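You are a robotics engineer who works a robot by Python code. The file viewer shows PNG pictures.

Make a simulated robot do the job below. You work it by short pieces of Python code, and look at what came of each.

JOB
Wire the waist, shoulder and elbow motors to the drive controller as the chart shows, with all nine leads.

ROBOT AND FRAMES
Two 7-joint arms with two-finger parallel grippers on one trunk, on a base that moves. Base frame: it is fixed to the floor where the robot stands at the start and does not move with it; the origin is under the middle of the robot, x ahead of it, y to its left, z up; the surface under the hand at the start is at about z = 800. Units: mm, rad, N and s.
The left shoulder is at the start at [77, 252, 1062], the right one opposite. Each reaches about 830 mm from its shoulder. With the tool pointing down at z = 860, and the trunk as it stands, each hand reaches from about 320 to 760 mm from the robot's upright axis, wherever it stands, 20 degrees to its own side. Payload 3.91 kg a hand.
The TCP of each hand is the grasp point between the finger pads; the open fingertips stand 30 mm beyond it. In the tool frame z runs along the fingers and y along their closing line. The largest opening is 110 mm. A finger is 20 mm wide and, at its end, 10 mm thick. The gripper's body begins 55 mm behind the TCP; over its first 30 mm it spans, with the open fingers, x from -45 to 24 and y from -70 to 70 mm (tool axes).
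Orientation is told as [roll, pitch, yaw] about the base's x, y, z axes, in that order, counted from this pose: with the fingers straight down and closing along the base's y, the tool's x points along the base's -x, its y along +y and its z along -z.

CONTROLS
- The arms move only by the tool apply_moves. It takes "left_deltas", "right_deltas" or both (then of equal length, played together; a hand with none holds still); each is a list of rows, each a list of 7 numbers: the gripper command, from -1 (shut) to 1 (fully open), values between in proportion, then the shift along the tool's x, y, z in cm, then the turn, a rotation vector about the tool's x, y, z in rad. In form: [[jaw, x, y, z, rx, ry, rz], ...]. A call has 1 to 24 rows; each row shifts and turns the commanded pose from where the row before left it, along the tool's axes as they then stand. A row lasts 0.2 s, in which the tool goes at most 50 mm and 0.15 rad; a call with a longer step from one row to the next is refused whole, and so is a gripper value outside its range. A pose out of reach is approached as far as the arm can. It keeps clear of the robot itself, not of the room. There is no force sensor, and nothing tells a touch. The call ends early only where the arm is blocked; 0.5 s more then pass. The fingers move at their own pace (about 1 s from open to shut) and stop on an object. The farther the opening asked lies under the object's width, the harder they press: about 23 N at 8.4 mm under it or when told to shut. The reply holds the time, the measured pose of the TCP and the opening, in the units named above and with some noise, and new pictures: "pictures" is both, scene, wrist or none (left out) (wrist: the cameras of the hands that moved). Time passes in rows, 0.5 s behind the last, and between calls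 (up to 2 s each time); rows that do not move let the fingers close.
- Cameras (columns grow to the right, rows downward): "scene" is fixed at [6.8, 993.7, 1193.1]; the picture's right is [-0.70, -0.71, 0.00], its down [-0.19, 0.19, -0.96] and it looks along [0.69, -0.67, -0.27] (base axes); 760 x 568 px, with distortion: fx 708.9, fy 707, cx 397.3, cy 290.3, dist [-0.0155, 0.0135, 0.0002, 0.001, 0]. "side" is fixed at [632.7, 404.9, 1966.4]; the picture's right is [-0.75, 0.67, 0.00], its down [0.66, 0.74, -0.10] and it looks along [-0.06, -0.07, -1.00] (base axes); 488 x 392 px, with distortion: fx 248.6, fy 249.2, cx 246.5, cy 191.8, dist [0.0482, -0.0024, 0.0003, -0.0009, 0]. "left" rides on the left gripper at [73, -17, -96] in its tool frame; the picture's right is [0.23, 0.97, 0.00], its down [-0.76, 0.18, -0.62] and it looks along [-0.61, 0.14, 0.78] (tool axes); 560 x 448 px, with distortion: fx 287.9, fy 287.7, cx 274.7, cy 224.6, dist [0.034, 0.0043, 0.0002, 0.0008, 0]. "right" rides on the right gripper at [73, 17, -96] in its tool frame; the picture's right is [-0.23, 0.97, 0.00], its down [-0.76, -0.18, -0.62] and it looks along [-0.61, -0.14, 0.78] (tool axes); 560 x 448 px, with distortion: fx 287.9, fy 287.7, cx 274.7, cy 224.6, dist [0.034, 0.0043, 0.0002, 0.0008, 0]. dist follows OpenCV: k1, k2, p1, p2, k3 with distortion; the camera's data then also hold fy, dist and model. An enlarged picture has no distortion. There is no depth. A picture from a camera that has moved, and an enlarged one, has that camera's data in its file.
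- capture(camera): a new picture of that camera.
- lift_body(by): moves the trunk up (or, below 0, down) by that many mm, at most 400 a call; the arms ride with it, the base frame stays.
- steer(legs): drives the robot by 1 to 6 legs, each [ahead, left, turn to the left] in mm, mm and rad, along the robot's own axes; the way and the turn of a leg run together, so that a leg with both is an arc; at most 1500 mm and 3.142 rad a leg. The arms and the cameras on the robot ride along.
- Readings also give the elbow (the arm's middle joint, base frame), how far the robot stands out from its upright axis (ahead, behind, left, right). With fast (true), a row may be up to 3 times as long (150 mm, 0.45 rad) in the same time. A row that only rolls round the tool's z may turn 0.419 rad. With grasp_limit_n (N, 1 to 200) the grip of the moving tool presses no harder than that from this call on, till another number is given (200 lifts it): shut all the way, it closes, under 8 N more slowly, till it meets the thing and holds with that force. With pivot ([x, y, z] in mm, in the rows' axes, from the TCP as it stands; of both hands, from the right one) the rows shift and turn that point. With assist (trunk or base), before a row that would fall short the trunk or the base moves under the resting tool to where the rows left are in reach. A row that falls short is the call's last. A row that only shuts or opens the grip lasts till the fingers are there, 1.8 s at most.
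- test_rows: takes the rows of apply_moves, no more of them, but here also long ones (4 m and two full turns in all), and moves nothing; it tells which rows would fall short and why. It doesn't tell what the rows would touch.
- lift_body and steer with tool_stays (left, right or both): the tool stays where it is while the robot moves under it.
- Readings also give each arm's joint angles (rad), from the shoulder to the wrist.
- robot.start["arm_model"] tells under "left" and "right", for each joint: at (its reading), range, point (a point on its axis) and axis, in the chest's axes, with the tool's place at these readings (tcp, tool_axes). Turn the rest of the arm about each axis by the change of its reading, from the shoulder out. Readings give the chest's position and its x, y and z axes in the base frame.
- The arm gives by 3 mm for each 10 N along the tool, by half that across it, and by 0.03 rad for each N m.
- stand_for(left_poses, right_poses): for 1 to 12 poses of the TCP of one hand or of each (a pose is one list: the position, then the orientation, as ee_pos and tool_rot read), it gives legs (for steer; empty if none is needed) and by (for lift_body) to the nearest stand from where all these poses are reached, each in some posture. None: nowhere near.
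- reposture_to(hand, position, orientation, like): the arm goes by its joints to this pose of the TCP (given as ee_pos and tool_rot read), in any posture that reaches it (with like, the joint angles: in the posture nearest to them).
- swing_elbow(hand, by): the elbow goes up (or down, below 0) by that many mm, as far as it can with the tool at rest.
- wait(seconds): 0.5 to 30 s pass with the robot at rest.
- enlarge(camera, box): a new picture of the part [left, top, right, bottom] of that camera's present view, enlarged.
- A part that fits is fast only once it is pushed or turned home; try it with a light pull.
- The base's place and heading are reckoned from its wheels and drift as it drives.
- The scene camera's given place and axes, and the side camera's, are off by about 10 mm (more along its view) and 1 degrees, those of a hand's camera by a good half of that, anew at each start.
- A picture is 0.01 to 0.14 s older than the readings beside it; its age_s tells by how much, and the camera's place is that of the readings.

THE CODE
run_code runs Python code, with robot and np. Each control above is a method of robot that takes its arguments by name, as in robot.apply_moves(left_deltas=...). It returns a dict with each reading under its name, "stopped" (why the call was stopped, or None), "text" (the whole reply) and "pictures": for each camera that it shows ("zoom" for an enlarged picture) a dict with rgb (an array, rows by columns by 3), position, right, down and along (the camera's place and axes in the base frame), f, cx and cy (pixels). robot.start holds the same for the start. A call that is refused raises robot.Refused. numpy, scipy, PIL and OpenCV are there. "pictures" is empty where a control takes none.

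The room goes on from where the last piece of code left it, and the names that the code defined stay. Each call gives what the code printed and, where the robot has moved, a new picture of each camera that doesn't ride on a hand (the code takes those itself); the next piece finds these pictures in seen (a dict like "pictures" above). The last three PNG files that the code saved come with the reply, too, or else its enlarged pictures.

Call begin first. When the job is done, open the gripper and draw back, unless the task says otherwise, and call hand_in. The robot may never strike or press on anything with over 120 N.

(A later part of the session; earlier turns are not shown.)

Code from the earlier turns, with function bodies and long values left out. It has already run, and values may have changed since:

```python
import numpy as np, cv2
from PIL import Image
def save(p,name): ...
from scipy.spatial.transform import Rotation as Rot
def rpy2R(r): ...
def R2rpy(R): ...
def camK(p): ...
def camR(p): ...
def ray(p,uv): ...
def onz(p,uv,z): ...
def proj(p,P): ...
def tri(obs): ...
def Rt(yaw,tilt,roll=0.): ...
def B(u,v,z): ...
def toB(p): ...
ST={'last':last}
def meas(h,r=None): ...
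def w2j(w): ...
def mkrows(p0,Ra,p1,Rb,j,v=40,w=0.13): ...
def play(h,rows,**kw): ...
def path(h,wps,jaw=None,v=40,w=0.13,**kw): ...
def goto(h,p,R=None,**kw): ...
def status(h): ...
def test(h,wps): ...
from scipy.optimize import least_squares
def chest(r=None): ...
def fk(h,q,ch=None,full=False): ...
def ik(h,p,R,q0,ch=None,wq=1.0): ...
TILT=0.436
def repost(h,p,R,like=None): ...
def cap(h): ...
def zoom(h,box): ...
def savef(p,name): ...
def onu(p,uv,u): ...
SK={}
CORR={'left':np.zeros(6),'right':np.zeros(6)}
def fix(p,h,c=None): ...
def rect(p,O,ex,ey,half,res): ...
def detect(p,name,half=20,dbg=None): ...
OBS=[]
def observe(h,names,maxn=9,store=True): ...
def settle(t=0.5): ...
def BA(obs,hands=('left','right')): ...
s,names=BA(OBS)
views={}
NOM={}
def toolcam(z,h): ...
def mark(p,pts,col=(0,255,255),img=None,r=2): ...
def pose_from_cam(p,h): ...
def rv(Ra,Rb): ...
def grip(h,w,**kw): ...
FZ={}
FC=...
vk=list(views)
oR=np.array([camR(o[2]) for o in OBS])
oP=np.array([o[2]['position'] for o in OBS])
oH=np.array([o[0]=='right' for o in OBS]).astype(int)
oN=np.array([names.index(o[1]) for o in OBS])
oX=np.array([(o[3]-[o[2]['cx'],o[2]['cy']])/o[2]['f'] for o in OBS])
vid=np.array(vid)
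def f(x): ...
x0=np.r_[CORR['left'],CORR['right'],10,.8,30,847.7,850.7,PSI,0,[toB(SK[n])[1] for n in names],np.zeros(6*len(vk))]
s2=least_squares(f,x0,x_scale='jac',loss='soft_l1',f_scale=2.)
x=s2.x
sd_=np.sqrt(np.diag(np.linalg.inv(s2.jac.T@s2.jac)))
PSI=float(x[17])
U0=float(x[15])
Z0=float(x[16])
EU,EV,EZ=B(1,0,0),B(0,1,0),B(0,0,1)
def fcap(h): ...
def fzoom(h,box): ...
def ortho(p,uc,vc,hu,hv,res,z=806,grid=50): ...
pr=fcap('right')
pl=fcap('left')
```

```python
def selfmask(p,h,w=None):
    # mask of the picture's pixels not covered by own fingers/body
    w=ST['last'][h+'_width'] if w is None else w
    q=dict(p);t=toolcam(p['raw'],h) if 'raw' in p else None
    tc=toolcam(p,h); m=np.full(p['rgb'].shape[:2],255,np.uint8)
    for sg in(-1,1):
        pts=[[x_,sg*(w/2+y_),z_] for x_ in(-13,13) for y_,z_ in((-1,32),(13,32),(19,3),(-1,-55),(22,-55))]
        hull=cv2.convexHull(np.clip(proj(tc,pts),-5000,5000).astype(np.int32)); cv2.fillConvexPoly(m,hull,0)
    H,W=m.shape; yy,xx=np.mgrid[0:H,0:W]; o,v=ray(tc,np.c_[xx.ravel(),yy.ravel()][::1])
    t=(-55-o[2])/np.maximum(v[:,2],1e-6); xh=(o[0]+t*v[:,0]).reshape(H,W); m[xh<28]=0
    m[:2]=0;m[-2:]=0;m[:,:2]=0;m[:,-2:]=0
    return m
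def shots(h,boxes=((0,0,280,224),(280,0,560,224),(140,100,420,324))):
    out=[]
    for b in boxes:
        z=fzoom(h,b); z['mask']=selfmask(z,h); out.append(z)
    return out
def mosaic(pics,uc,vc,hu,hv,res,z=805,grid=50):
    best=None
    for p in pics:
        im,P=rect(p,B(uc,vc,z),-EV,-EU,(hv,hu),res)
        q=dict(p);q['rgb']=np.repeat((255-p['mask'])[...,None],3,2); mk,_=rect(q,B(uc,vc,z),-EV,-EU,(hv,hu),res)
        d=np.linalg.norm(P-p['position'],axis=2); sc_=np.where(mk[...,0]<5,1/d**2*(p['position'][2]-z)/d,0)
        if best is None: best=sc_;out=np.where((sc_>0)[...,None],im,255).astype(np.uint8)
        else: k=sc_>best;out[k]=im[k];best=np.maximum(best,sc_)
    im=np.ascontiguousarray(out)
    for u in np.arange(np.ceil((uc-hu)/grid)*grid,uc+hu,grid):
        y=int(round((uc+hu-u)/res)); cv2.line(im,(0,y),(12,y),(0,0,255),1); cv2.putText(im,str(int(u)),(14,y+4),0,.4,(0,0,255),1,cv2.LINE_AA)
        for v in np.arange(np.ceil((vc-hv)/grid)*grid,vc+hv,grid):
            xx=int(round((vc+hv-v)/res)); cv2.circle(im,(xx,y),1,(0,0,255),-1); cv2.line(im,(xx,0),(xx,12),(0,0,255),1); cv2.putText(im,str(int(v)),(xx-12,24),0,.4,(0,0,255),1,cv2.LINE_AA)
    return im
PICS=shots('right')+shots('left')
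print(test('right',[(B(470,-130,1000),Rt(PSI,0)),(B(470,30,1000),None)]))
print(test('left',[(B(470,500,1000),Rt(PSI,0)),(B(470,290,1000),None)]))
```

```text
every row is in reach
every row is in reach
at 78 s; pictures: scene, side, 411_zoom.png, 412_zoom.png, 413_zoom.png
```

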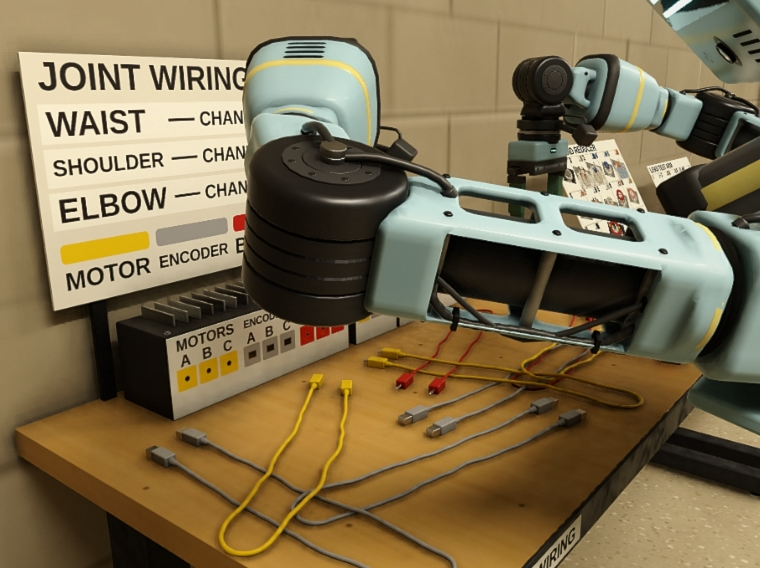

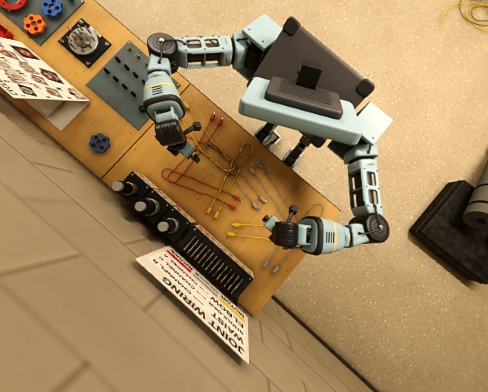

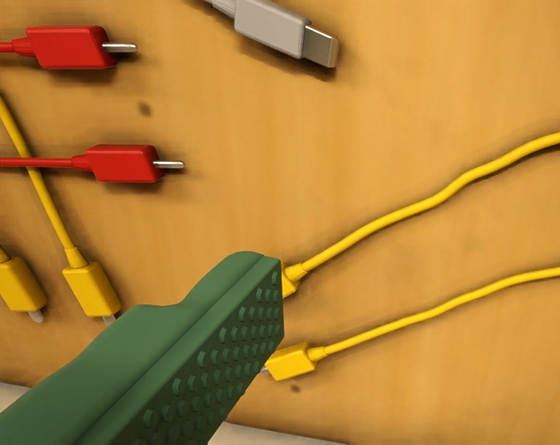

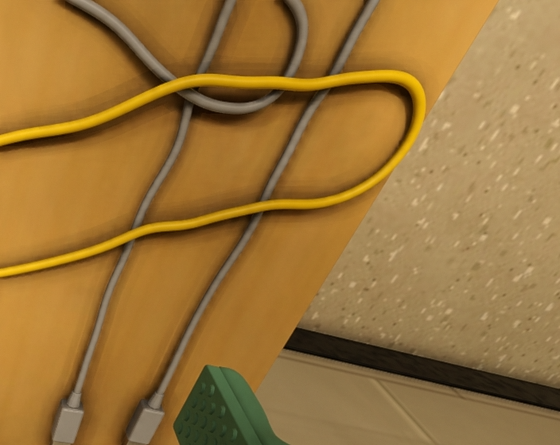

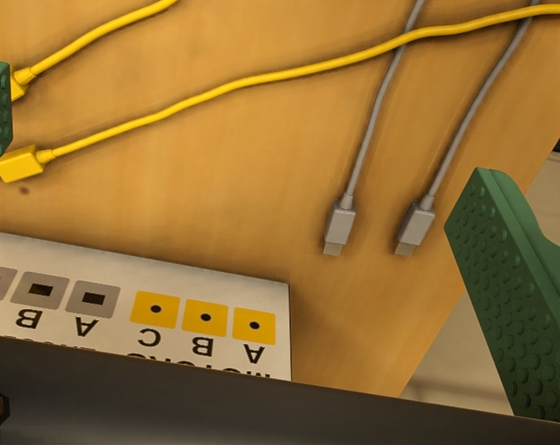

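```python
for u,v in((470,-150),(470,30),(620,130)):
    goto('right',B(u,v,1000),Rt(PSI,0)); settle(); PICS+=shots('right')
goto('right',B(600,-80,1000),Rt(PSI,0))
for u,v in((470,500),(470,290),(640,290)):
    goto('left',B(u,v,1000),Rt(PSI,0)); settle(); PICS+=shots('left')
goto('left',B(600,450,1000),Rt(PSI,0))
Image.fromarray(mosaic(PICS,600,20,270,330,.55)).save('r.png');Image.fromarray(mosaic(PICS,600,400,270,300,.55)).save('l.png')
```

```text
at 93 s; pictures: scene, side, r.png, l.png
```

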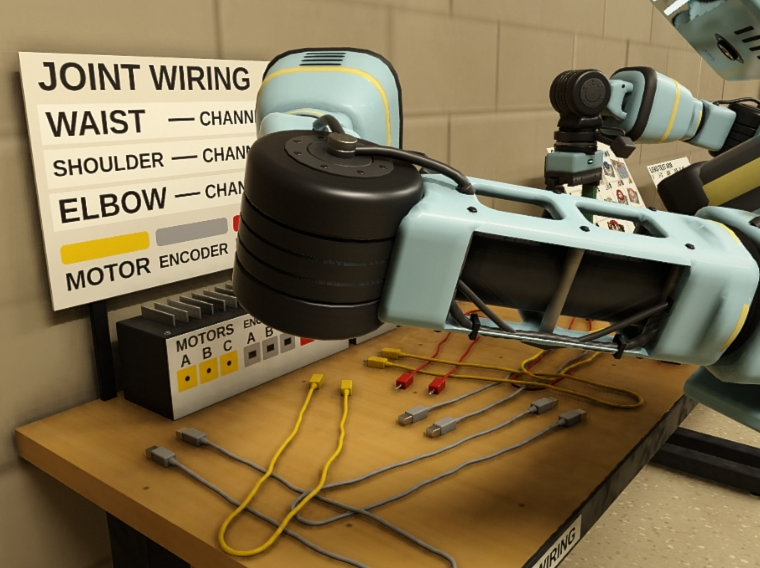

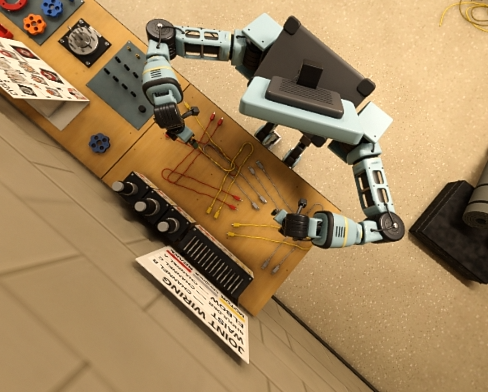

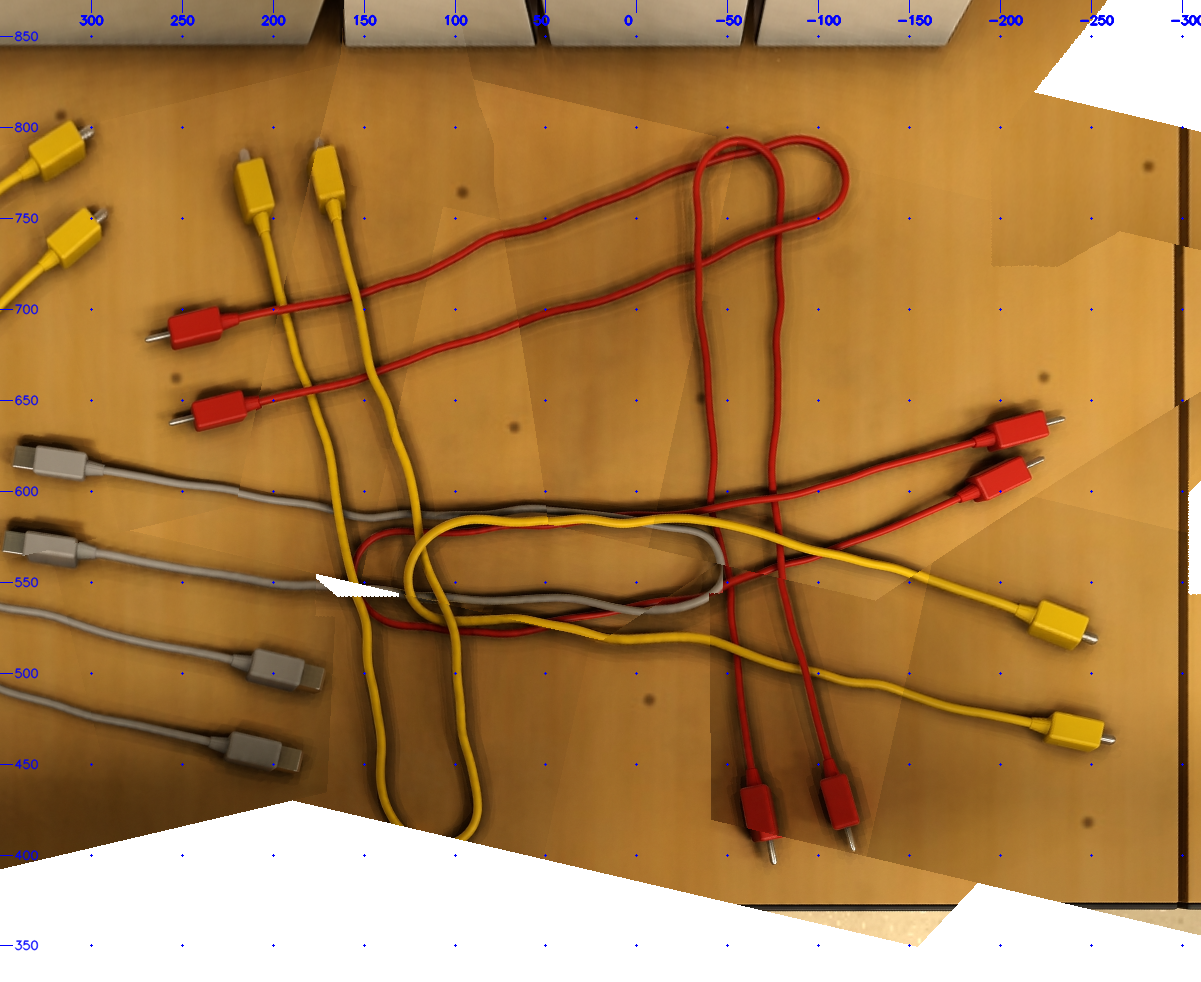

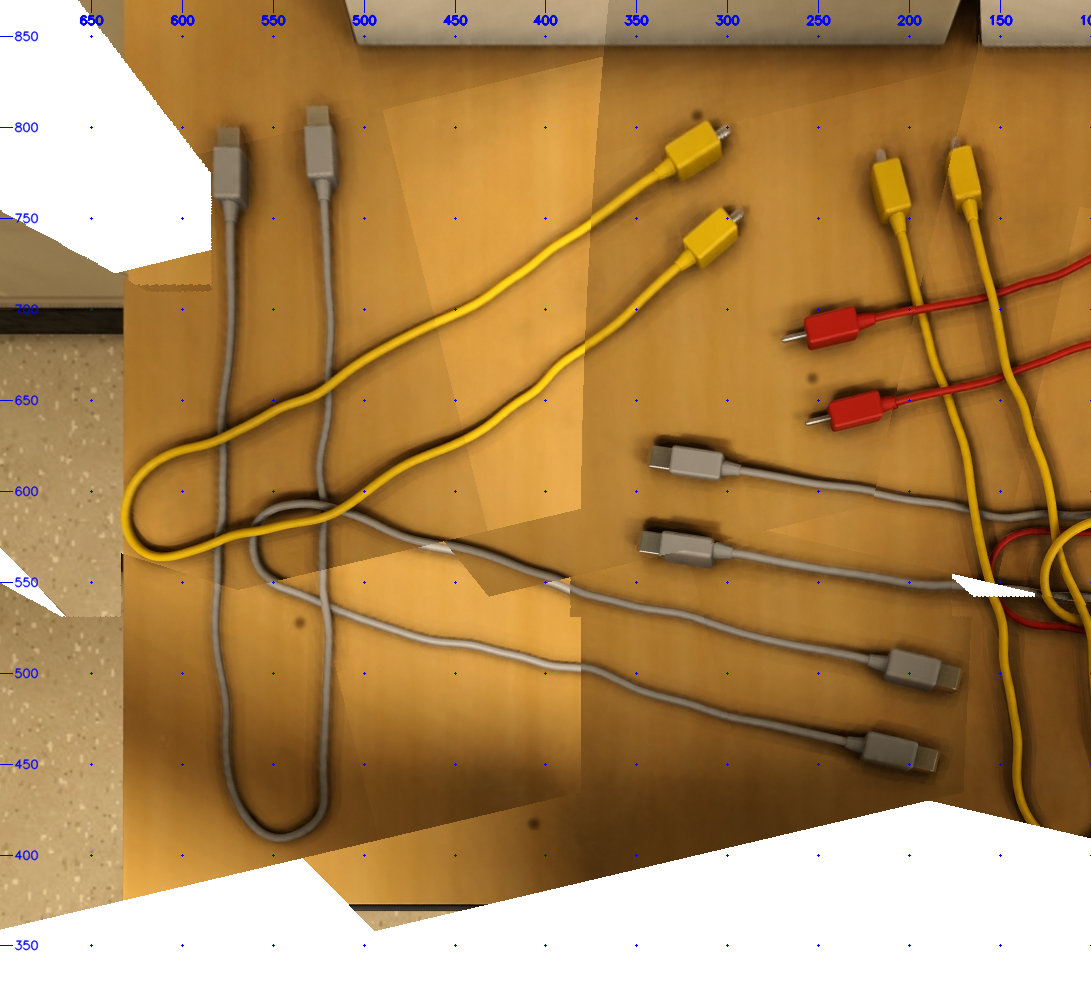

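```python
for k in[(635,67),(764,95),(485,-7),(662,-224),(662,254),(527,535),(806,316),(417,406)]:
    ob=[]
    for p in PICS:
        uv=proj(p,B(*k,800))[0]
        if not(15<uv[0]<545 and 15<uv[1]<430) or p['mask'][int(uv[1])-12:int(uv[1])+12,int(uv[0])-12:int(uv[0])+12].min()==0: continue
        if (B(*k,800)-p['position'])@p['along']<50: continue
        im,P=rect(p,B(*k,800),-EV,-EU,9,.2); g=cv2.GaussianBlur(im[...,0].astype(float),(0,0),5)
        iy,ix=np.unravel_index(np.argmin(g[15:-15,15:-15]),g[15:-15,15:-15].shape); 
        if min(iy,ix)==0 or max(iy,ix)==60: continue
        ob.append((p,proj(p,P[iy+15,ix+15])[0]))
    if len({tuple(np.round(o[0]['position']/10)) for o in ob})>1:
        X,e=tri(ob); print(k,len(ob),toB(X),np.abs(e).max())
Image.fromarray(mosaic(PICS,640,30,170,190,.33)).save('r.png')
```

```text
(635, 67) 4 [636.21  66.25 801.26] 0.988759830841218
(764, 95) 2 [768.57  94.69 799.92] 0.15067625515823124
(485, -7) 3 [486.56  -7.41 802.11] 1.673251082575348
(662, -224) 2 [ 664.3  -227.13  800.96] 0.5172655039777965
(662, 254) 5 [662.71 251.99 801.35] 2.1666898902180947
(527, 535) 3 [529.22 535.71 802.52] 1.295513746668064
at 93 s; pictures: r.png
```

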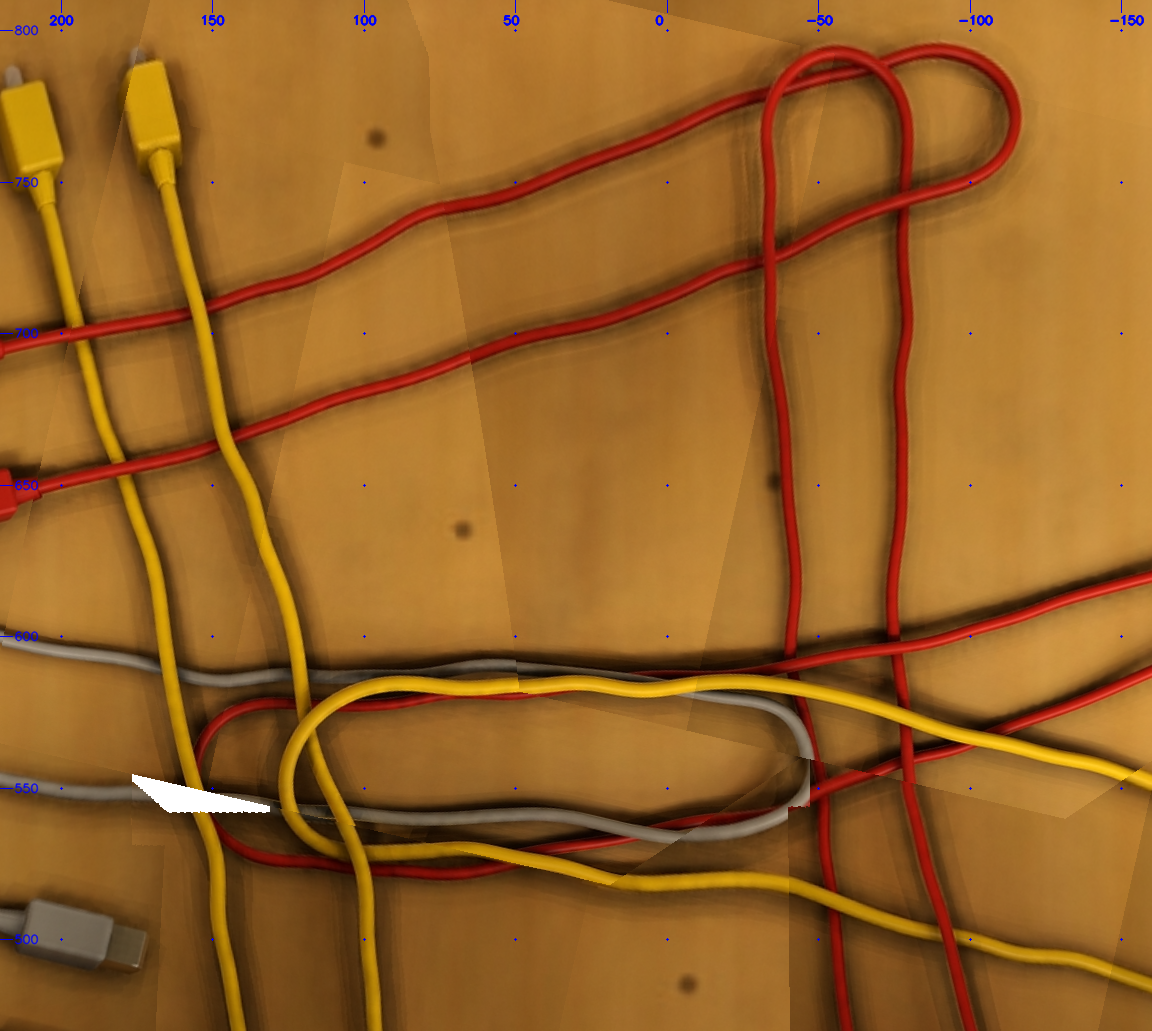

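```python
ZT=801.
def zoomat(h,P,r=26,p=None):
    p=p or fcap(h); uv=proj(p,P)[0]; d=(np.asarray(P)-p['position'])@p['along']; s=max(47,288*r/d); s=min(s,279)
    x0=np.clip(uv[0]-s,0,560-2*s);y0=np.clip(uv[1]-.8*s,0,448-1.6*s)
    z=zoom(h,[x0,y0,x0+2*s,y0+1.6*s]); q=fix(z,h); q['raw']={k:v for k,v in z.items() if k!='rgb'}; q['hand']=h; return q
def tile(ims,nc=2):
    H=max(i.shape[0] for i in ims);W=max(i.shape[1] for i in ims); nr=-(-len(ims)//nc); o=np.zeros((H*nr,W*nc,3),np.uint8)
    for k,i in enumerate(ims): o[k//nc*H:][:i.shape[0],k%nc*W:k%nc*W+i.shape[1]]=i
    return o
def put(im,name): Image.fromarray(np.ascontiguousarray(im)).save(name)
PV={'g':[],'r':[],'y':[]}; PP={'g':B(616,322,807),'r':B(690,247,807),'y':B(738,306,807)}
for t,pose in(('g',(660,325,880,-.05)),('r',(735,250,880,-.05)),('y',(765,308,880,-.05))):
    goto('left',B(*pose[:3]),Rt(PSI,pose[3])); settle(); PV[t].append(zoomat('left',PP[t],28))
goto('left',B(680,300,890),Rt(PSI,.3)); goto('left',B(600,290,865),Rt(PSI,.75)); settle()
for t in 'gry': PV[t].append(zoomat('left',PP[t],28))
goto('left',B(620,400,950),Rt(PSI,TILT))
for t in 'gry': put(tile([z['rgb'] for z in PV[t]]),t+'.png')
```

```text
at 102 s; pictures: scene, side, g.png, r.png, y.png
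```

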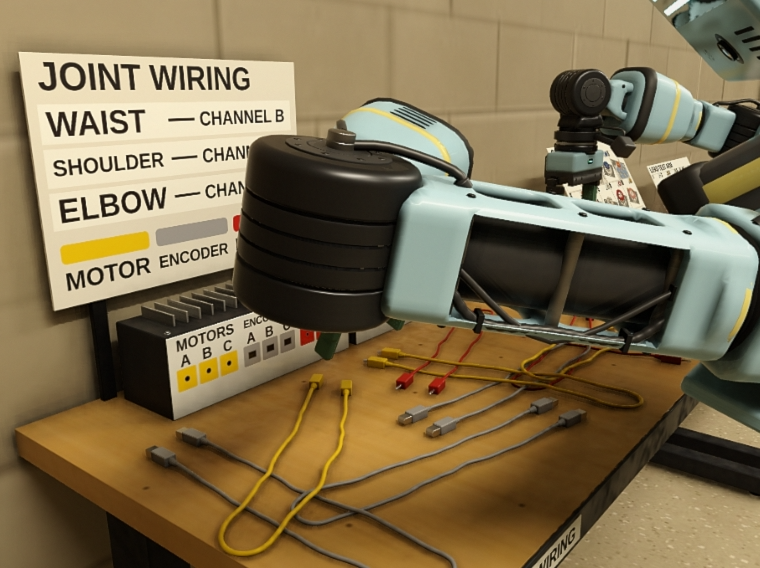

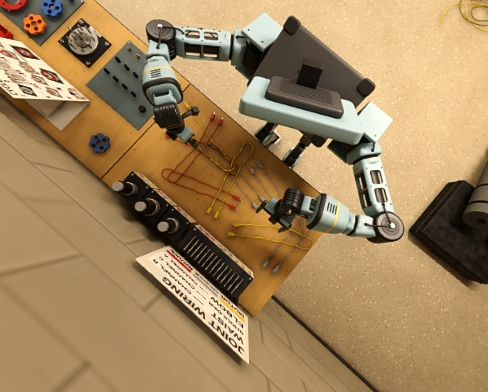

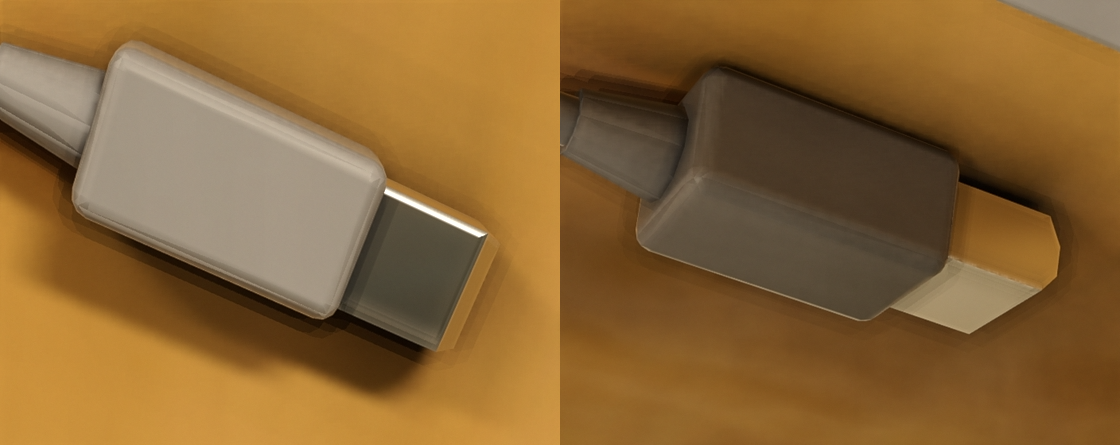

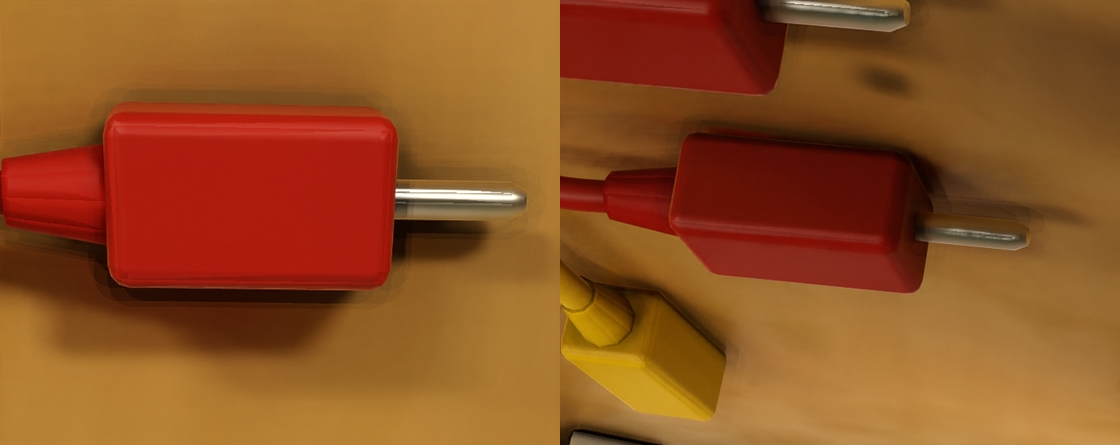

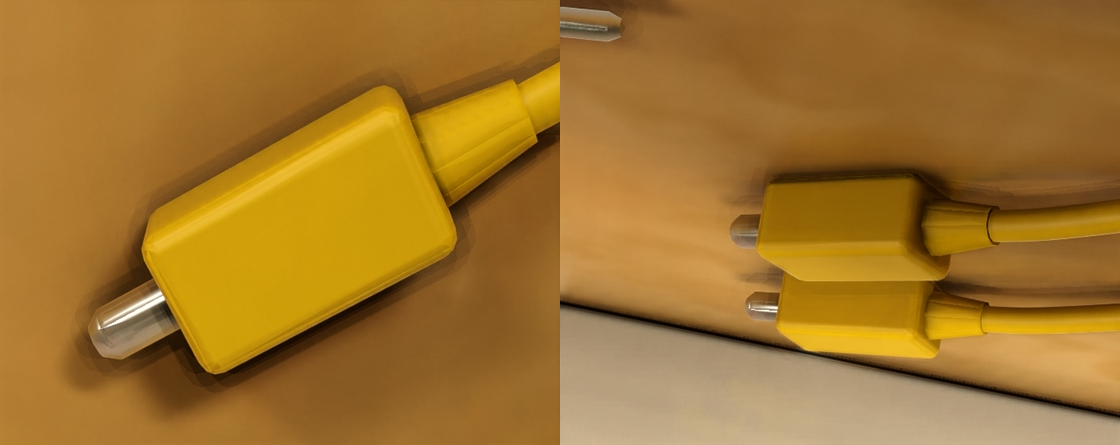

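```python
from scipy.spatial import ConvexHull
_s=np.random.default_rng(1).normal(size=(260,3));_s/=np.linalg.norm(_s,axis=1)[:,None];_s=np.r_[_s,np.eye(3),-np.eye(3),[[a,b,0] for a in(-.7071,.7071) for b in(-.7071,.7071)],[[a,0,b] for a in(-.7071,.7071) for b in(-.7071,.7071)],[[0,a,b] for a in(-.7071,.7071) for b in(-.7071,.7071)]]
def body_pts(g):   # plug frame: origin at the middle of the body's front face, x toward the tip, z up
    L,W,H,r=g['L'],g['W'],g['H'],g['r']; o=[]
    for sx in(-1,1):
        for sy in(-1,1):
            for sz in(-1,1):
                k=(_s*[sx,sy,sz]>=0).all(1); o.append(_s[k]*r+[-L/2+sx*(L/2-r),sy*(W/2-r),sz*(H/2-r)])
    return np.vstack(o)
def pin_pts(g):
    l,a,b,c,cl=g['l'],g['a'],g['b'],g['c'],g['cl']
    if g['sq']: ring=np.array([[1,1],[1,-1],[-1,-1],[-1,1.]])
    else: t=np.linspace(0,2*np.pi,32,endpoint=False); ring=np.c_[np.cos(t),np.sin(t)]
    return np.vstack([np.c_[np.full(len(ring),xx),ring*[a/2-d,b/2-d]] for xx,d in((0,0),(l-cl,0),(l,c))])
def pj(p,X):
    C=(X-p['position'])@camR(p); return C[:,:2]/C[:,2:]*p['f']+[p['cx'],p['cy']]
def hulld(uv,pts):
    e=ConvexHull(uv).equations; return (np.asarray(pts,float)@e[:,:2].T+e[:,2]).max(1)
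def Rz(a): return Rot.from_rotvec([0,0,a]).as_matrix()
CL={'g':[([(120,47),(133,41),(200,68),(300,115),(375,156),(386,178),(335,312),(322,318),(200,268),(85,222),(72,203),(90,140)],[(400,185),(488,222),(497,240),(452,350),(438,350),(360,318)]),
([(162,67),(250,98),(390,148),(398,165),(389,250),(378,275),(320,314),(303,320),(200,288),(85,250),(76,230),(125,100),(145,75)],[(402,180),(490,214),(499,248),(497,277),(409,333),(345,311)])],
'r':[([(120,103),(250,104),(380,108),(398,125),(395,200),(391,278),(378,289),(250,289),(120,286),(108,272),(104,125)],[(420,180),(500,181),(526,193),(526,208),(510,220),(420,220)]),
([(133,133),(240,143),(345,153),(370,190),(362,285),(352,292),(250,284),(155,274),(110,225),(120,145)],[(400,218),(455,222),(469,233),(468,244),(452,249),(400,245)])],
'y':[([(386,86),(402,97),(430,165),(457,238),(450,253),(340,310),(215,374),(198,362),(170,308),(142,250),(153,213),(270,148)],[(145,284),(97,310),(88,326),(101,355),(120,358),(170,334)]),
([(212,177),(280,175),(350,174),(388,250),(385,278),(300,280),(240,279),(197,248),(203,195)],[(195,215),(178,216),(170,228),(175,244),(190,248)])]}
GEO={}
def draw(p,g,X,R,im=None,col=(0,255,255)):
    im=np.ascontiguousarray(p['rgb'].copy()) if im is None else im
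    for pts in(body_pts(g),pin_pts(g)):
        uv=pj(p,pts@R.T+X); hl=uv[ConvexHull(uv).vertices]; cv2.polylines(im,[np.round(hl*16).astype(np.int32)],True,col,1,cv2.LINE_AA,4)
    return im
ims=[]
for t,(u,v,yaw,l,a,b) in(('g',(616,331,1.43,12,12,8)),('r',(687,257,1.78,13,3.5,3.5)),('y',(745,297,-.9,9,6,6))):
    def mk(x): return dict(L=x[3],W=x[4],H=x[5],r=x[6],l=x[7],a=x[8],b=x[9] if t=='g' else x[8],c=x[10],cl=x[11],sq=t=='g')
    def f(x):
        g=mk(x);X=B(x[0],x[1],ZT+g['H']/2);R=Rz(PSI+x[2]);o=[]
        for i,(p,(cb,cp)) in enumerate(zip(PV[t],CL[t])):
            Xi=X+(x[12:15] if i else 0)
            o+=list(hulld(pj(p,body_pts(g)@R.T+Xi),cb))+list(hulld(pj(p,pin_pts(g)@R.T+Xi),cp))
        return np.r_[o,x[12:15]/.8,(x[6]-1.5)*2,(x[9]-b)*.1,(x[10]-1)*2,(x[11]-1.5)*1]
    s=least_squares(f,[u,v,yaw,27,16,13,1.5,l,a,b,1,1.5,0,0,0],loss='soft_l1',x_scale=[1,1,.05]+[1]*12); GEO[t]=mk(s.x)
    print(t,s.x,np.abs(s.fun).mean())
    for i in(0,1): ims.append(draw(PV[t][i],GEO[t],B(s.x[0],s.x[1],ZT+s.x[5]/2)+(s.x[12:15] if i else 0),Rz(PSI+s.x[2])))
put(tile(ims),'f.png')
```

```text
g [615.98 329.78   1.43  27.55  15.09  12.88   1.93  13.29  11.54   8.1    1.12   1.18  -0.     0.53   0.03] 0.76194427150948
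r [685.44 257.43   1.79  28.31  15.01  13.17   2.14  13.09   3.42   3.5    0.4    1.55  -1.28  -0.18   0.07] 1.3827791979406914
y [747.49 297.29  -0.87  28.05  14.68  12.68   1.69   9.13   5.28   6.     0.95   1.61   0.03   1.13  -0.51] 0.5908911866773808
at 102 s; pictures: f.png
```

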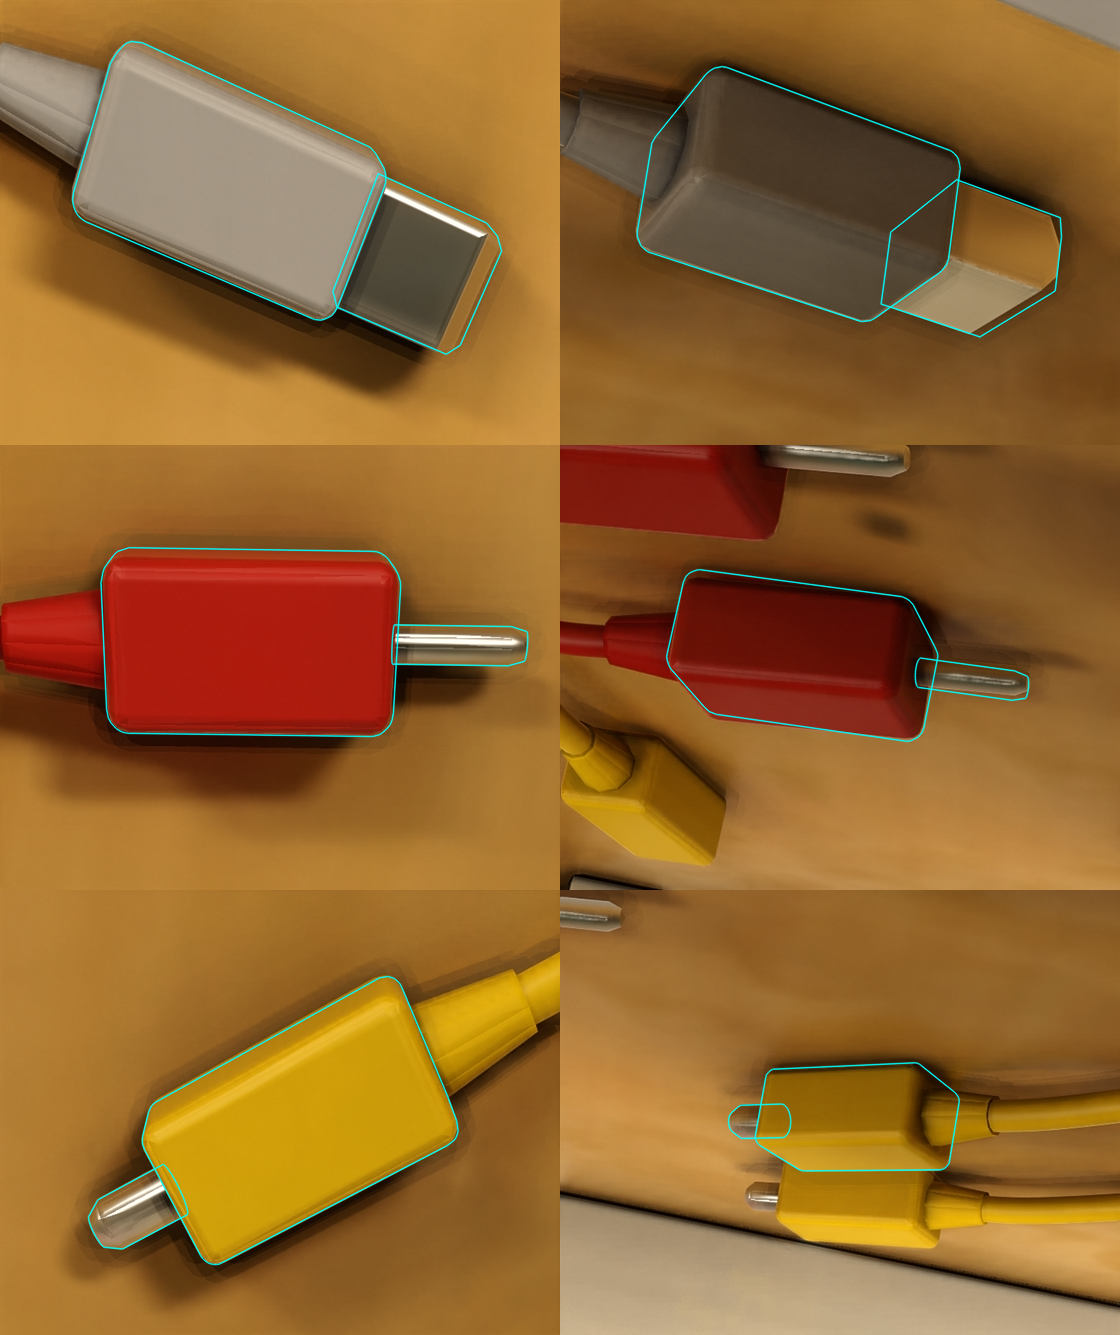

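```python
from scipy.optimize import minimize
from scipy.ndimage import map_coordinates
GEO={'y':dict(L=28,W=15,H=13,r=1.8,l=9,a=5.5,b=5.5,c=1.,cl=1.6,sq=False),'r':dict(L=28,W=15,H=13,r=1.8,l=13,a=3.5,b=3.5,c=.7,cl=1.6,sq=False),'g':dict(L=28,W=15,H=13,r=1.8,l=13,a=11.6,b=8,c=1.5,cl=1.8,sq=True)}
def pin_pts(g):
    l,a,b,c,cl=g['l'],g['a'],g['b'],g['c'],g['cl']
    if g['sq']: ring=np.array([[1,1],[1,-1],[-1,-1],[-1,1.]]);k=.1
    else: t=np.linspace(0,2*np.pi,32,endpoint=False); ring=np.c_[np.cos(t),np.sin(t)];k=1
    return np.vstack([np.c_[np.full(len(ring),xx),ring*[a/2-d*k,b/2-d]] for xx,d in((0,0),(l-cl,0),(l,c))])
def tail_pts():
    t=np.linspace(0,2*np.pi,24,endpoint=False); ring=np.c_[np.cos(t),np.sin(t)]
    return np.vstack([np.c_[np.full(24,xx),ring*rr] for xx,rr in((-28,4.6),(-38,2.8))])
def green(rgb):
    f=cv2.GaussianBlur(rgb.astype(np.float32),(0,0),1.); m=((f[...,1]>f[...,0]*1.04)&(f[...,1]>f[...,2]*1.15)).astype(np.uint8)
    m=cv2.morphologyEx(m,cv2.MORPH_OPEN,np.ones((7,7),np.uint8)); return cv2.dilate(m,np.ones((9,9),np.uint8))
def sil(p,g,X,R,step=5):
    parts=[body_pts(g),pin_pts(g),tail_pts()]; uvs=[pj(p,q@R.T+X) for q in parts]; hs=[ConvexHull(u) for u in uvs]
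    dep=[np.linalg.norm(q.mean(0)@R.T+X-p['position']) for q in parts]
    P3=[];N=[];Wt=[]
    for i in(0,1):
        vs=hs[i].vertices; uv=uvs[i][vs]; q=parts[i][vs]; uv2=np.r_[uv,uv[:1]]; q2=np.r_[q,q[:1]]
        cs=np.r_[0,np.cumsum(np.linalg.norm(np.diff(uv2,axis=0),axis=1))]; t=np.arange(0,cs[-1],step if i==0 else step*.6)
        k=np.clip(np.searchsorted(cs,t,'right')-1,0,len(uv)-1); a=((t-cs[k])/np.maximum(cs[k+1]-cs[k],1e-9))[:,None]
        Q=q2[k]*(1-a)+q2[k+1]*a; U=uv2[k]*(1-a)+uv2[k+1]*a; T=uv2[k+1]-uv2[k]; T/=np.linalg.norm(T,axis=1)[:,None]+1e-9
        keep=np.ones(len(U),bool)
        for j in range(3):
            if j==i: continue
            e=hs[j].equations; ins=(U@e[:,:2].T+e[:,2]).max(1)<2
            if i==0 and j==1 and dep[1]>dep[0]: continue
            keep&=~ins
        P3.append(Q[keep]);N.append(np.c_[T[:,1],-T[:,0]][keep])
    return np.vstack(P3),np.vstack(N)
def gradmaps(p,s):
    key=('G',s)
    if key not in p:
        f=np.log(p['rgb'].astype(np.float32)+12); F=np.dstack([f.mean(2)*.6,(f[...,0]-f[...,1])*2.5,(f[...,1]-f[...,2])*1.2])
        F=cv2.GaussianBlur(F,(0,0),s); gx=cv2.Sobel(F,cv2.CV_32F,1,0)/8*s; gy=cv2.Sobel(F,cv2.CV_32F,0,1)/8*s
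        if 'gm' not in p: p['gm']=green(p['rgb'])
        k=1-p['gm']; p[key]=((gx*gx).sum(2)*k,(gx*gy).sum(2)*k,(gy*gy).sum(2)*k)
    return p[key]
def escore(p,s,uv,N):
    a,b,c=[map_coordinates(m,[uv[:,1],uv[:,0]],order=1,cval=0) for m in gradmaps(p,s)]
    e=np.sqrt(np.maximum(a*N[:,0]**2+2*b*N[:,0]*N[:,1]+c*N[:,1]**2,0)); return (e/(e+.08)).sum()
def fitpose(pics,g,posef,sig,scales=(8,4,2,1.2),starts=1,wp=1.0):
    sig=np.array(sig,float); best=None; rg=np.random.default_rng(0)
    for k in range(starts):
        x=np.zeros(len(sig)) if k==0 else rg.normal(size=len(sig))*.9
        for s in scales:
            X,R=posef(x*sig); S=[sil(p,g,X,R) for p in pics]
            def c(x):
                X,R=posef(x*sig); return -sum(escore(p,s,pj(p,Q@R.T+X),N) for p,(Q,N) in zip(pics,S))+wp*.5*(x@x)
            o=minimize(c,x,method='Nelder-Mead',options=dict(initial_simplex=x+np.r_[np.zeros((1,len(x))),np.eye(len(x))*.07*s],xatol=.005,fatol=.01,maxfev=500)); x=o.x
        n=sum(len(Q) for Q,N in S)
        if best is None or o.fun<best[0]: best=(o.fun,x,n)
    return posef(best[1]*sig),best[1]*sig,-best[0]/best[2]
def Ry(a): return Rot.from_rotvec([0,a,0]).as_matrix()
def Rx(a): return Rot.from_rotvec([a,0,0]).as_matrix()
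# gripper model points in the tool frame, for clearance checks
def gpts(h,w):
    o=[[x_,sg*(w/2+y_),z_] for sg in(-1,1) for x_ in(-11,11) for y_,z_ in((0,30),(10,30),(15,2),(18,-55))]
    o+=[[x_,y_,z_] for x_ in(-45,-10,24) for y_ in(-70,0,70) for z_ in(-55,-85,-120)]
    o+=[[55*np.cos(a),65*np.sin(a),z_] for a in np.arange(0,6.28,.52) for z_ in(-150,-190,-240)]
    o+=[list(NOM[h][0]+np.array([a,b,c])) for a in(-5,28) for b in(-20,20) for c in(-30,10)]
    return np.array(o,float)
def clear(h,p,R,w=30):
    Q=toB(gpts(h,w)@R.T+p); u,v,z=Q.T
    def box(u0,v0,v1,z1): 
        d=np.c_[u0-u,np.maximum(v0-v,v-v1),z-z1]; return np.where((d>0).any(1),np.linalg.norm(np.maximum(d,0),axis=1),d.max(1))
    return dict(box=round(box(U0,-172,505,903).min(),1),fins=round(box(U0+10,185,505,925).min(),1),mot=round(box(U0+10,-160,150,1040).min(),1),chart=round(box(U0+85,100,620,1300).min(),1),table=round((z-ZT).min(),1),cam=round((z[-8:]-ZT).min(),1))
FWD=27.5
def grasp_pose(X,yaw,tilt=TILT,gap=1.5,fwd=None):
    fwd=(30*np.sin(tilt)+10*np.cos(tilt)+5.5) if fwd is None else fwd
    d=Rz(PSI+yaw)[:,0]; p=X-d*fwd; p[2]=ZT+gap+30*np.cos(tilt)+10*abs(np.sin(tilt)); return p,Rt(PSI+yaw,tilt)
def front(u,v,yaw): return B(u+14*np.cos(yaw),v+14*np.sin(yaw),ZT+6.5)
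print(toB(onu(fix(PICS[5],'left',np.zeros(6)),[[290,283],[292,378]],U0)), toB(onu(fix(pl,'left',np.zeros(6)),[[290,283]],U0)))
X=front(787,318,-1.05)
for t in(TILT,.55): p,R=grasp_pose(X,-1.05,t); print(toB(p),clear('left',p,R),clear('left',p+[0,0,35],R))
p,R=grasp_pose(X,-1.05,.52); print(test('left',[(p+[0,0,80],R),(p,R)]))
print(clear('left',SK['Am']-27*EU+[0,0,26.4],Rt(PSI,TILT)),clear('right',SK['Sm']-27*EU+[0,0,26.4],Rt(PSI,TILT)))
```

```text
[[847.71 505.86 802.01]
 [847.71 505.21 889.21]] [[847.71 511.07 876.96]]
[780.42 329.48 833.92] {'box': np.float64(-0.2), 'fins': np.float64(7.8), 'mot': np.float64(171.5), 'chart': np.float64(82.8), 'table': np.float64(1.1), 'cam': np.float64(68.2)} {'box': np.float64(24.2), 'fins': np.float64(15.0), 'mot': np.float64(171.5), 'chart': np.float64(82.8), 'table': np.float64(36.1), 'cam': np.float64(103.2)}
[779.19 331.62 833.3 ] {'box': np.float64(3.1), 'fins': np.float64(13.0), 'mot': np.float64(171.6), 'chart': np.float64(88.0), 'table': np.float64(1.0), 'cam': np.float64(52.8)} {'box': np.float64(24.9), 'fins': np.float64(18.9), 'mot': np.float64(171.6), 'chart': np.float64(88.0), 'table': np.float64(36.0), 'cam': np.float64(87.8)}
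every row is in reach
{'box': np.float64(4.4), 'fins': np.float64(14.4), 'mot': np.float64(262.1), 'chart': np.float64(89.4), 'table': np.float64(44.0), 'cam': np.float64(111.1)} {'box': np.float64(4.4), 'fins': np.float64(92.6), 'mot': np.float64(14.4), 'chart': np.float64(94.5), 'table': np.float64(44.2), 'cam': np.float64(111.4)}
at 102 s; pictures: scene, side
```

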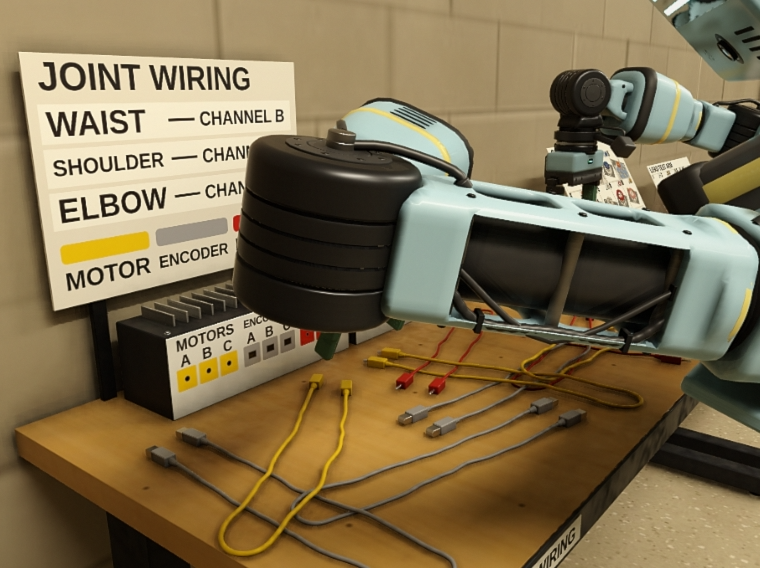

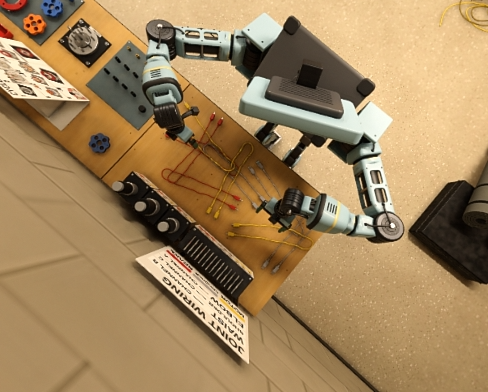

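```python
def clear2(h,p,R,w=30): return {k:float(v) for k,v in clear(h,p,R,w).items()}
def locate(h,t,X,yaw,name='f.png',starts=3,sig=(2,2,.08,.4,.025)):
    settle(); p=fcap(h); z=zoomat(h,X-Rz(PSI+yaw)[:,0]*10,30,p)
    def pf(x): return X+B(x[0],x[1],x[3]),Rz(PSI+yaw+x[2])@Ry(x[4])
    (X2,R2),x,sc_=fitpose([z],GEO[t],pf,sig,starts=starts)
    put(tile([draw(z,GEO[t],X2,R2)[::-1,::-1],p['rgb'][::-1,::-1]]),name)
    print('plug front',toB(X2),'yaw',round(yaw+x[2],3),'d',np.round(x,3).tolist(),'score',round(sc_,2)); return X2,yaw+x[2]
h='left';t='y';yaw=-1.05;X=front(787,318,yaw)
p,R=grasp_pose(X,-.85,.5); print(clear2(h,p,R))
grip(h,44); path(h,[(p+B(-40,0,90),R),(p+[0,0,30],R)]); status(h)
X,yaw=locate(h,t,X,yaw)
```

```text
{'box': 11.4, 'fins': 21.4, 'mot': 166.5, 'chart': 96.4, 'table': 1.0, 'cam': 59.7}
left uvz [775.05 328.22 863.3 ] err [-0.    0.83 -0.32] rot err [0.0007, 0.0008, 0.0026] w 44.3 q [2.101, 0.602, -1.62, 1.408, 1.574, -1.0, -0.038] elb [ 482.24  598.07 1052.4 ]
plug front [792.75 305.68 806.73] yaw -1.011 d [-1.219, -0.177, 0.039, -0.766, 0.016] score 0.68
at 106 s; pictures: scene, side, f.png
```

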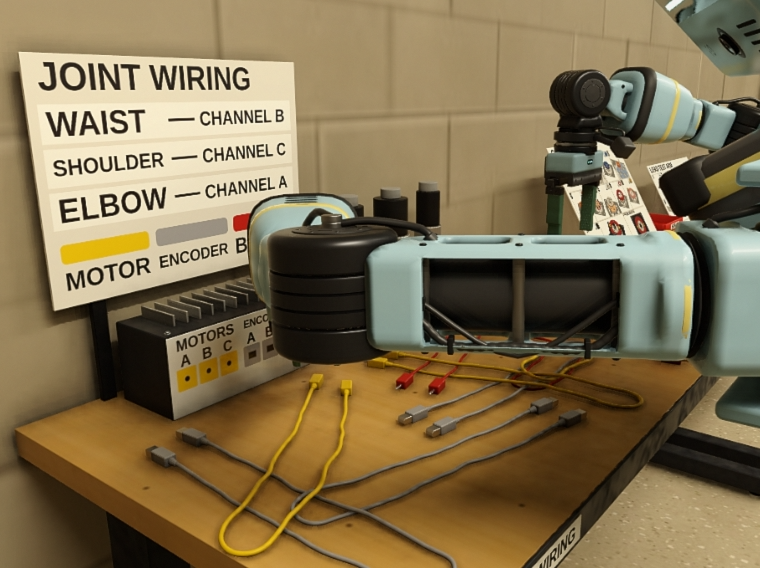

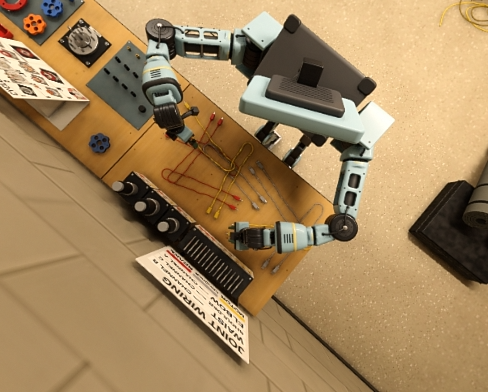

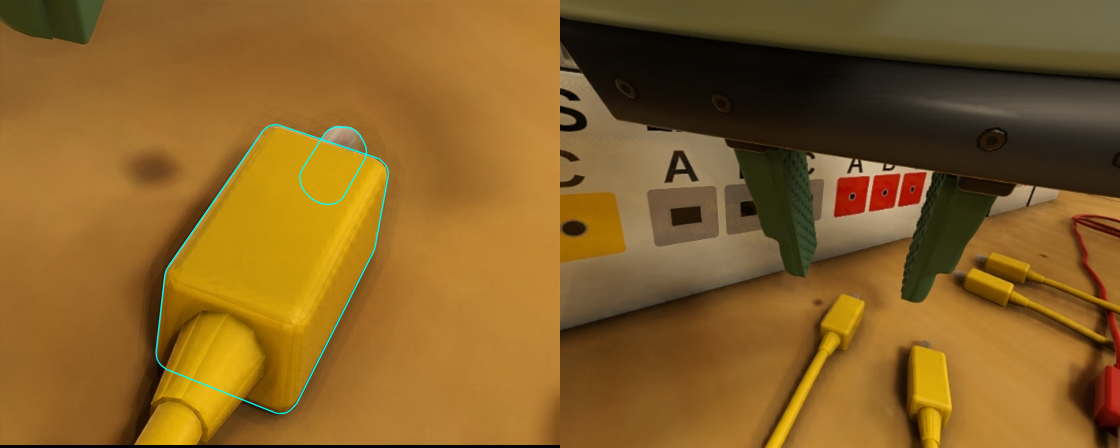

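```python
def dirv(yaw): return Rz(PSI+yaw)[:,0]
HELD={}
def inhand(h,name=None,sig=(2,.5,1.5,.06,.015,.015),starts=3,upd=True):
    t,X0,R0_=HELD[h]; raw=cap(h); p=toolcam(raw,h); uv=proj(p,X0-R0_[:,0]*10)[0]
    zr=zoom(h,[uv[0]-55,uv[1]-44,uv[0]+55,uv[1]+44]); z=toolcam(zr,h)
    def pf(x): return X0+R0_@x[:3],R0_@Ry(x[3])@Rz(x[4])@Rx(x[5])
    (X2,R2),x,sc_=fitpose([z],GEO[t],pf,sig,starts=starts)
    if upd: HELD[h]=(t,X2,R2)
    print('in hand: d',np.round(x,3).tolist(),'X',X2,'tilt for level',round(float(np.arctan2(R2[2,0],-R2[0,0])),3),'score',round(sc_,2))
    im=tile([draw(z,GEO[t],X2,R2)[::-1,::-1],raw['rgb'][::-1,::-1]])
    if name: put(im,name)
    return z
def pick(h,t,X,yaw,hy=None,tilt=TILT,w=30,lift=25,gap=1.5,fwd=None):
    hy=yaw if hy is None else hy
    X2=X-17*dirv(yaw)+17*dirv(hy); p,R=grasp_pose(X2,hy,tilt,gap,fwd); c=clear2(h,p,R,w); print(c)
    assert min(c['box'],c['fins'],c['mot'],c['cam'])>3
    goto(h,p+[0,0,22],R,jaw=w2j(w)); goto(h,p,R,v=8); status(h)
    ww=grip(h,0); print('width',ww)
    X2[2]=ZT+6.5; Xt=R.T@(X2-p); Xt[1]=0; HELD[h]=(t,Xt,R.T@Rz(PSI+hy))
    inhand(h,'f0.png',upd=False)
    if lift: goto(h,p+[0,0,lift],R,v=12); print('width',ST['last'][h+'_width']); inhand(h,'f1.png')
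pick(h,t,X,yaw,hy=-.87,tilt=.5)
```

```text
{'box': 9.6, 'fins': 19.5, 'mot': 167.7, 'chart': 94.5, 'table': 1.0, 'cam': 59.7}
left uvz [777.04 327.25 834.2 ] err [ 0.83 -1.75  0.58] rot err [0.0013, -0.0012, 0.0005] w 30.2 q [2.046, 0.592, -1.62, 1.375, 1.559, -0.962, -0.087] elb [ 484.95  595.69 1036.8 ]
width 14.2
in hand: d [-1.263, 0.409, -2.474, 0.025, 0.013, 0.008] X [-10.33   0.41  38.23] tilt for level 0.525 score 0.65
width 14.2
in hand: d [1.209, 0.564, -3.504, -0.021, 0.009, -0.001] X [-12.01   0.56  40.32] tilt for level 0.479 score 0.65
at 109 s; pictures: scene, side, f0.png, f1.png
```

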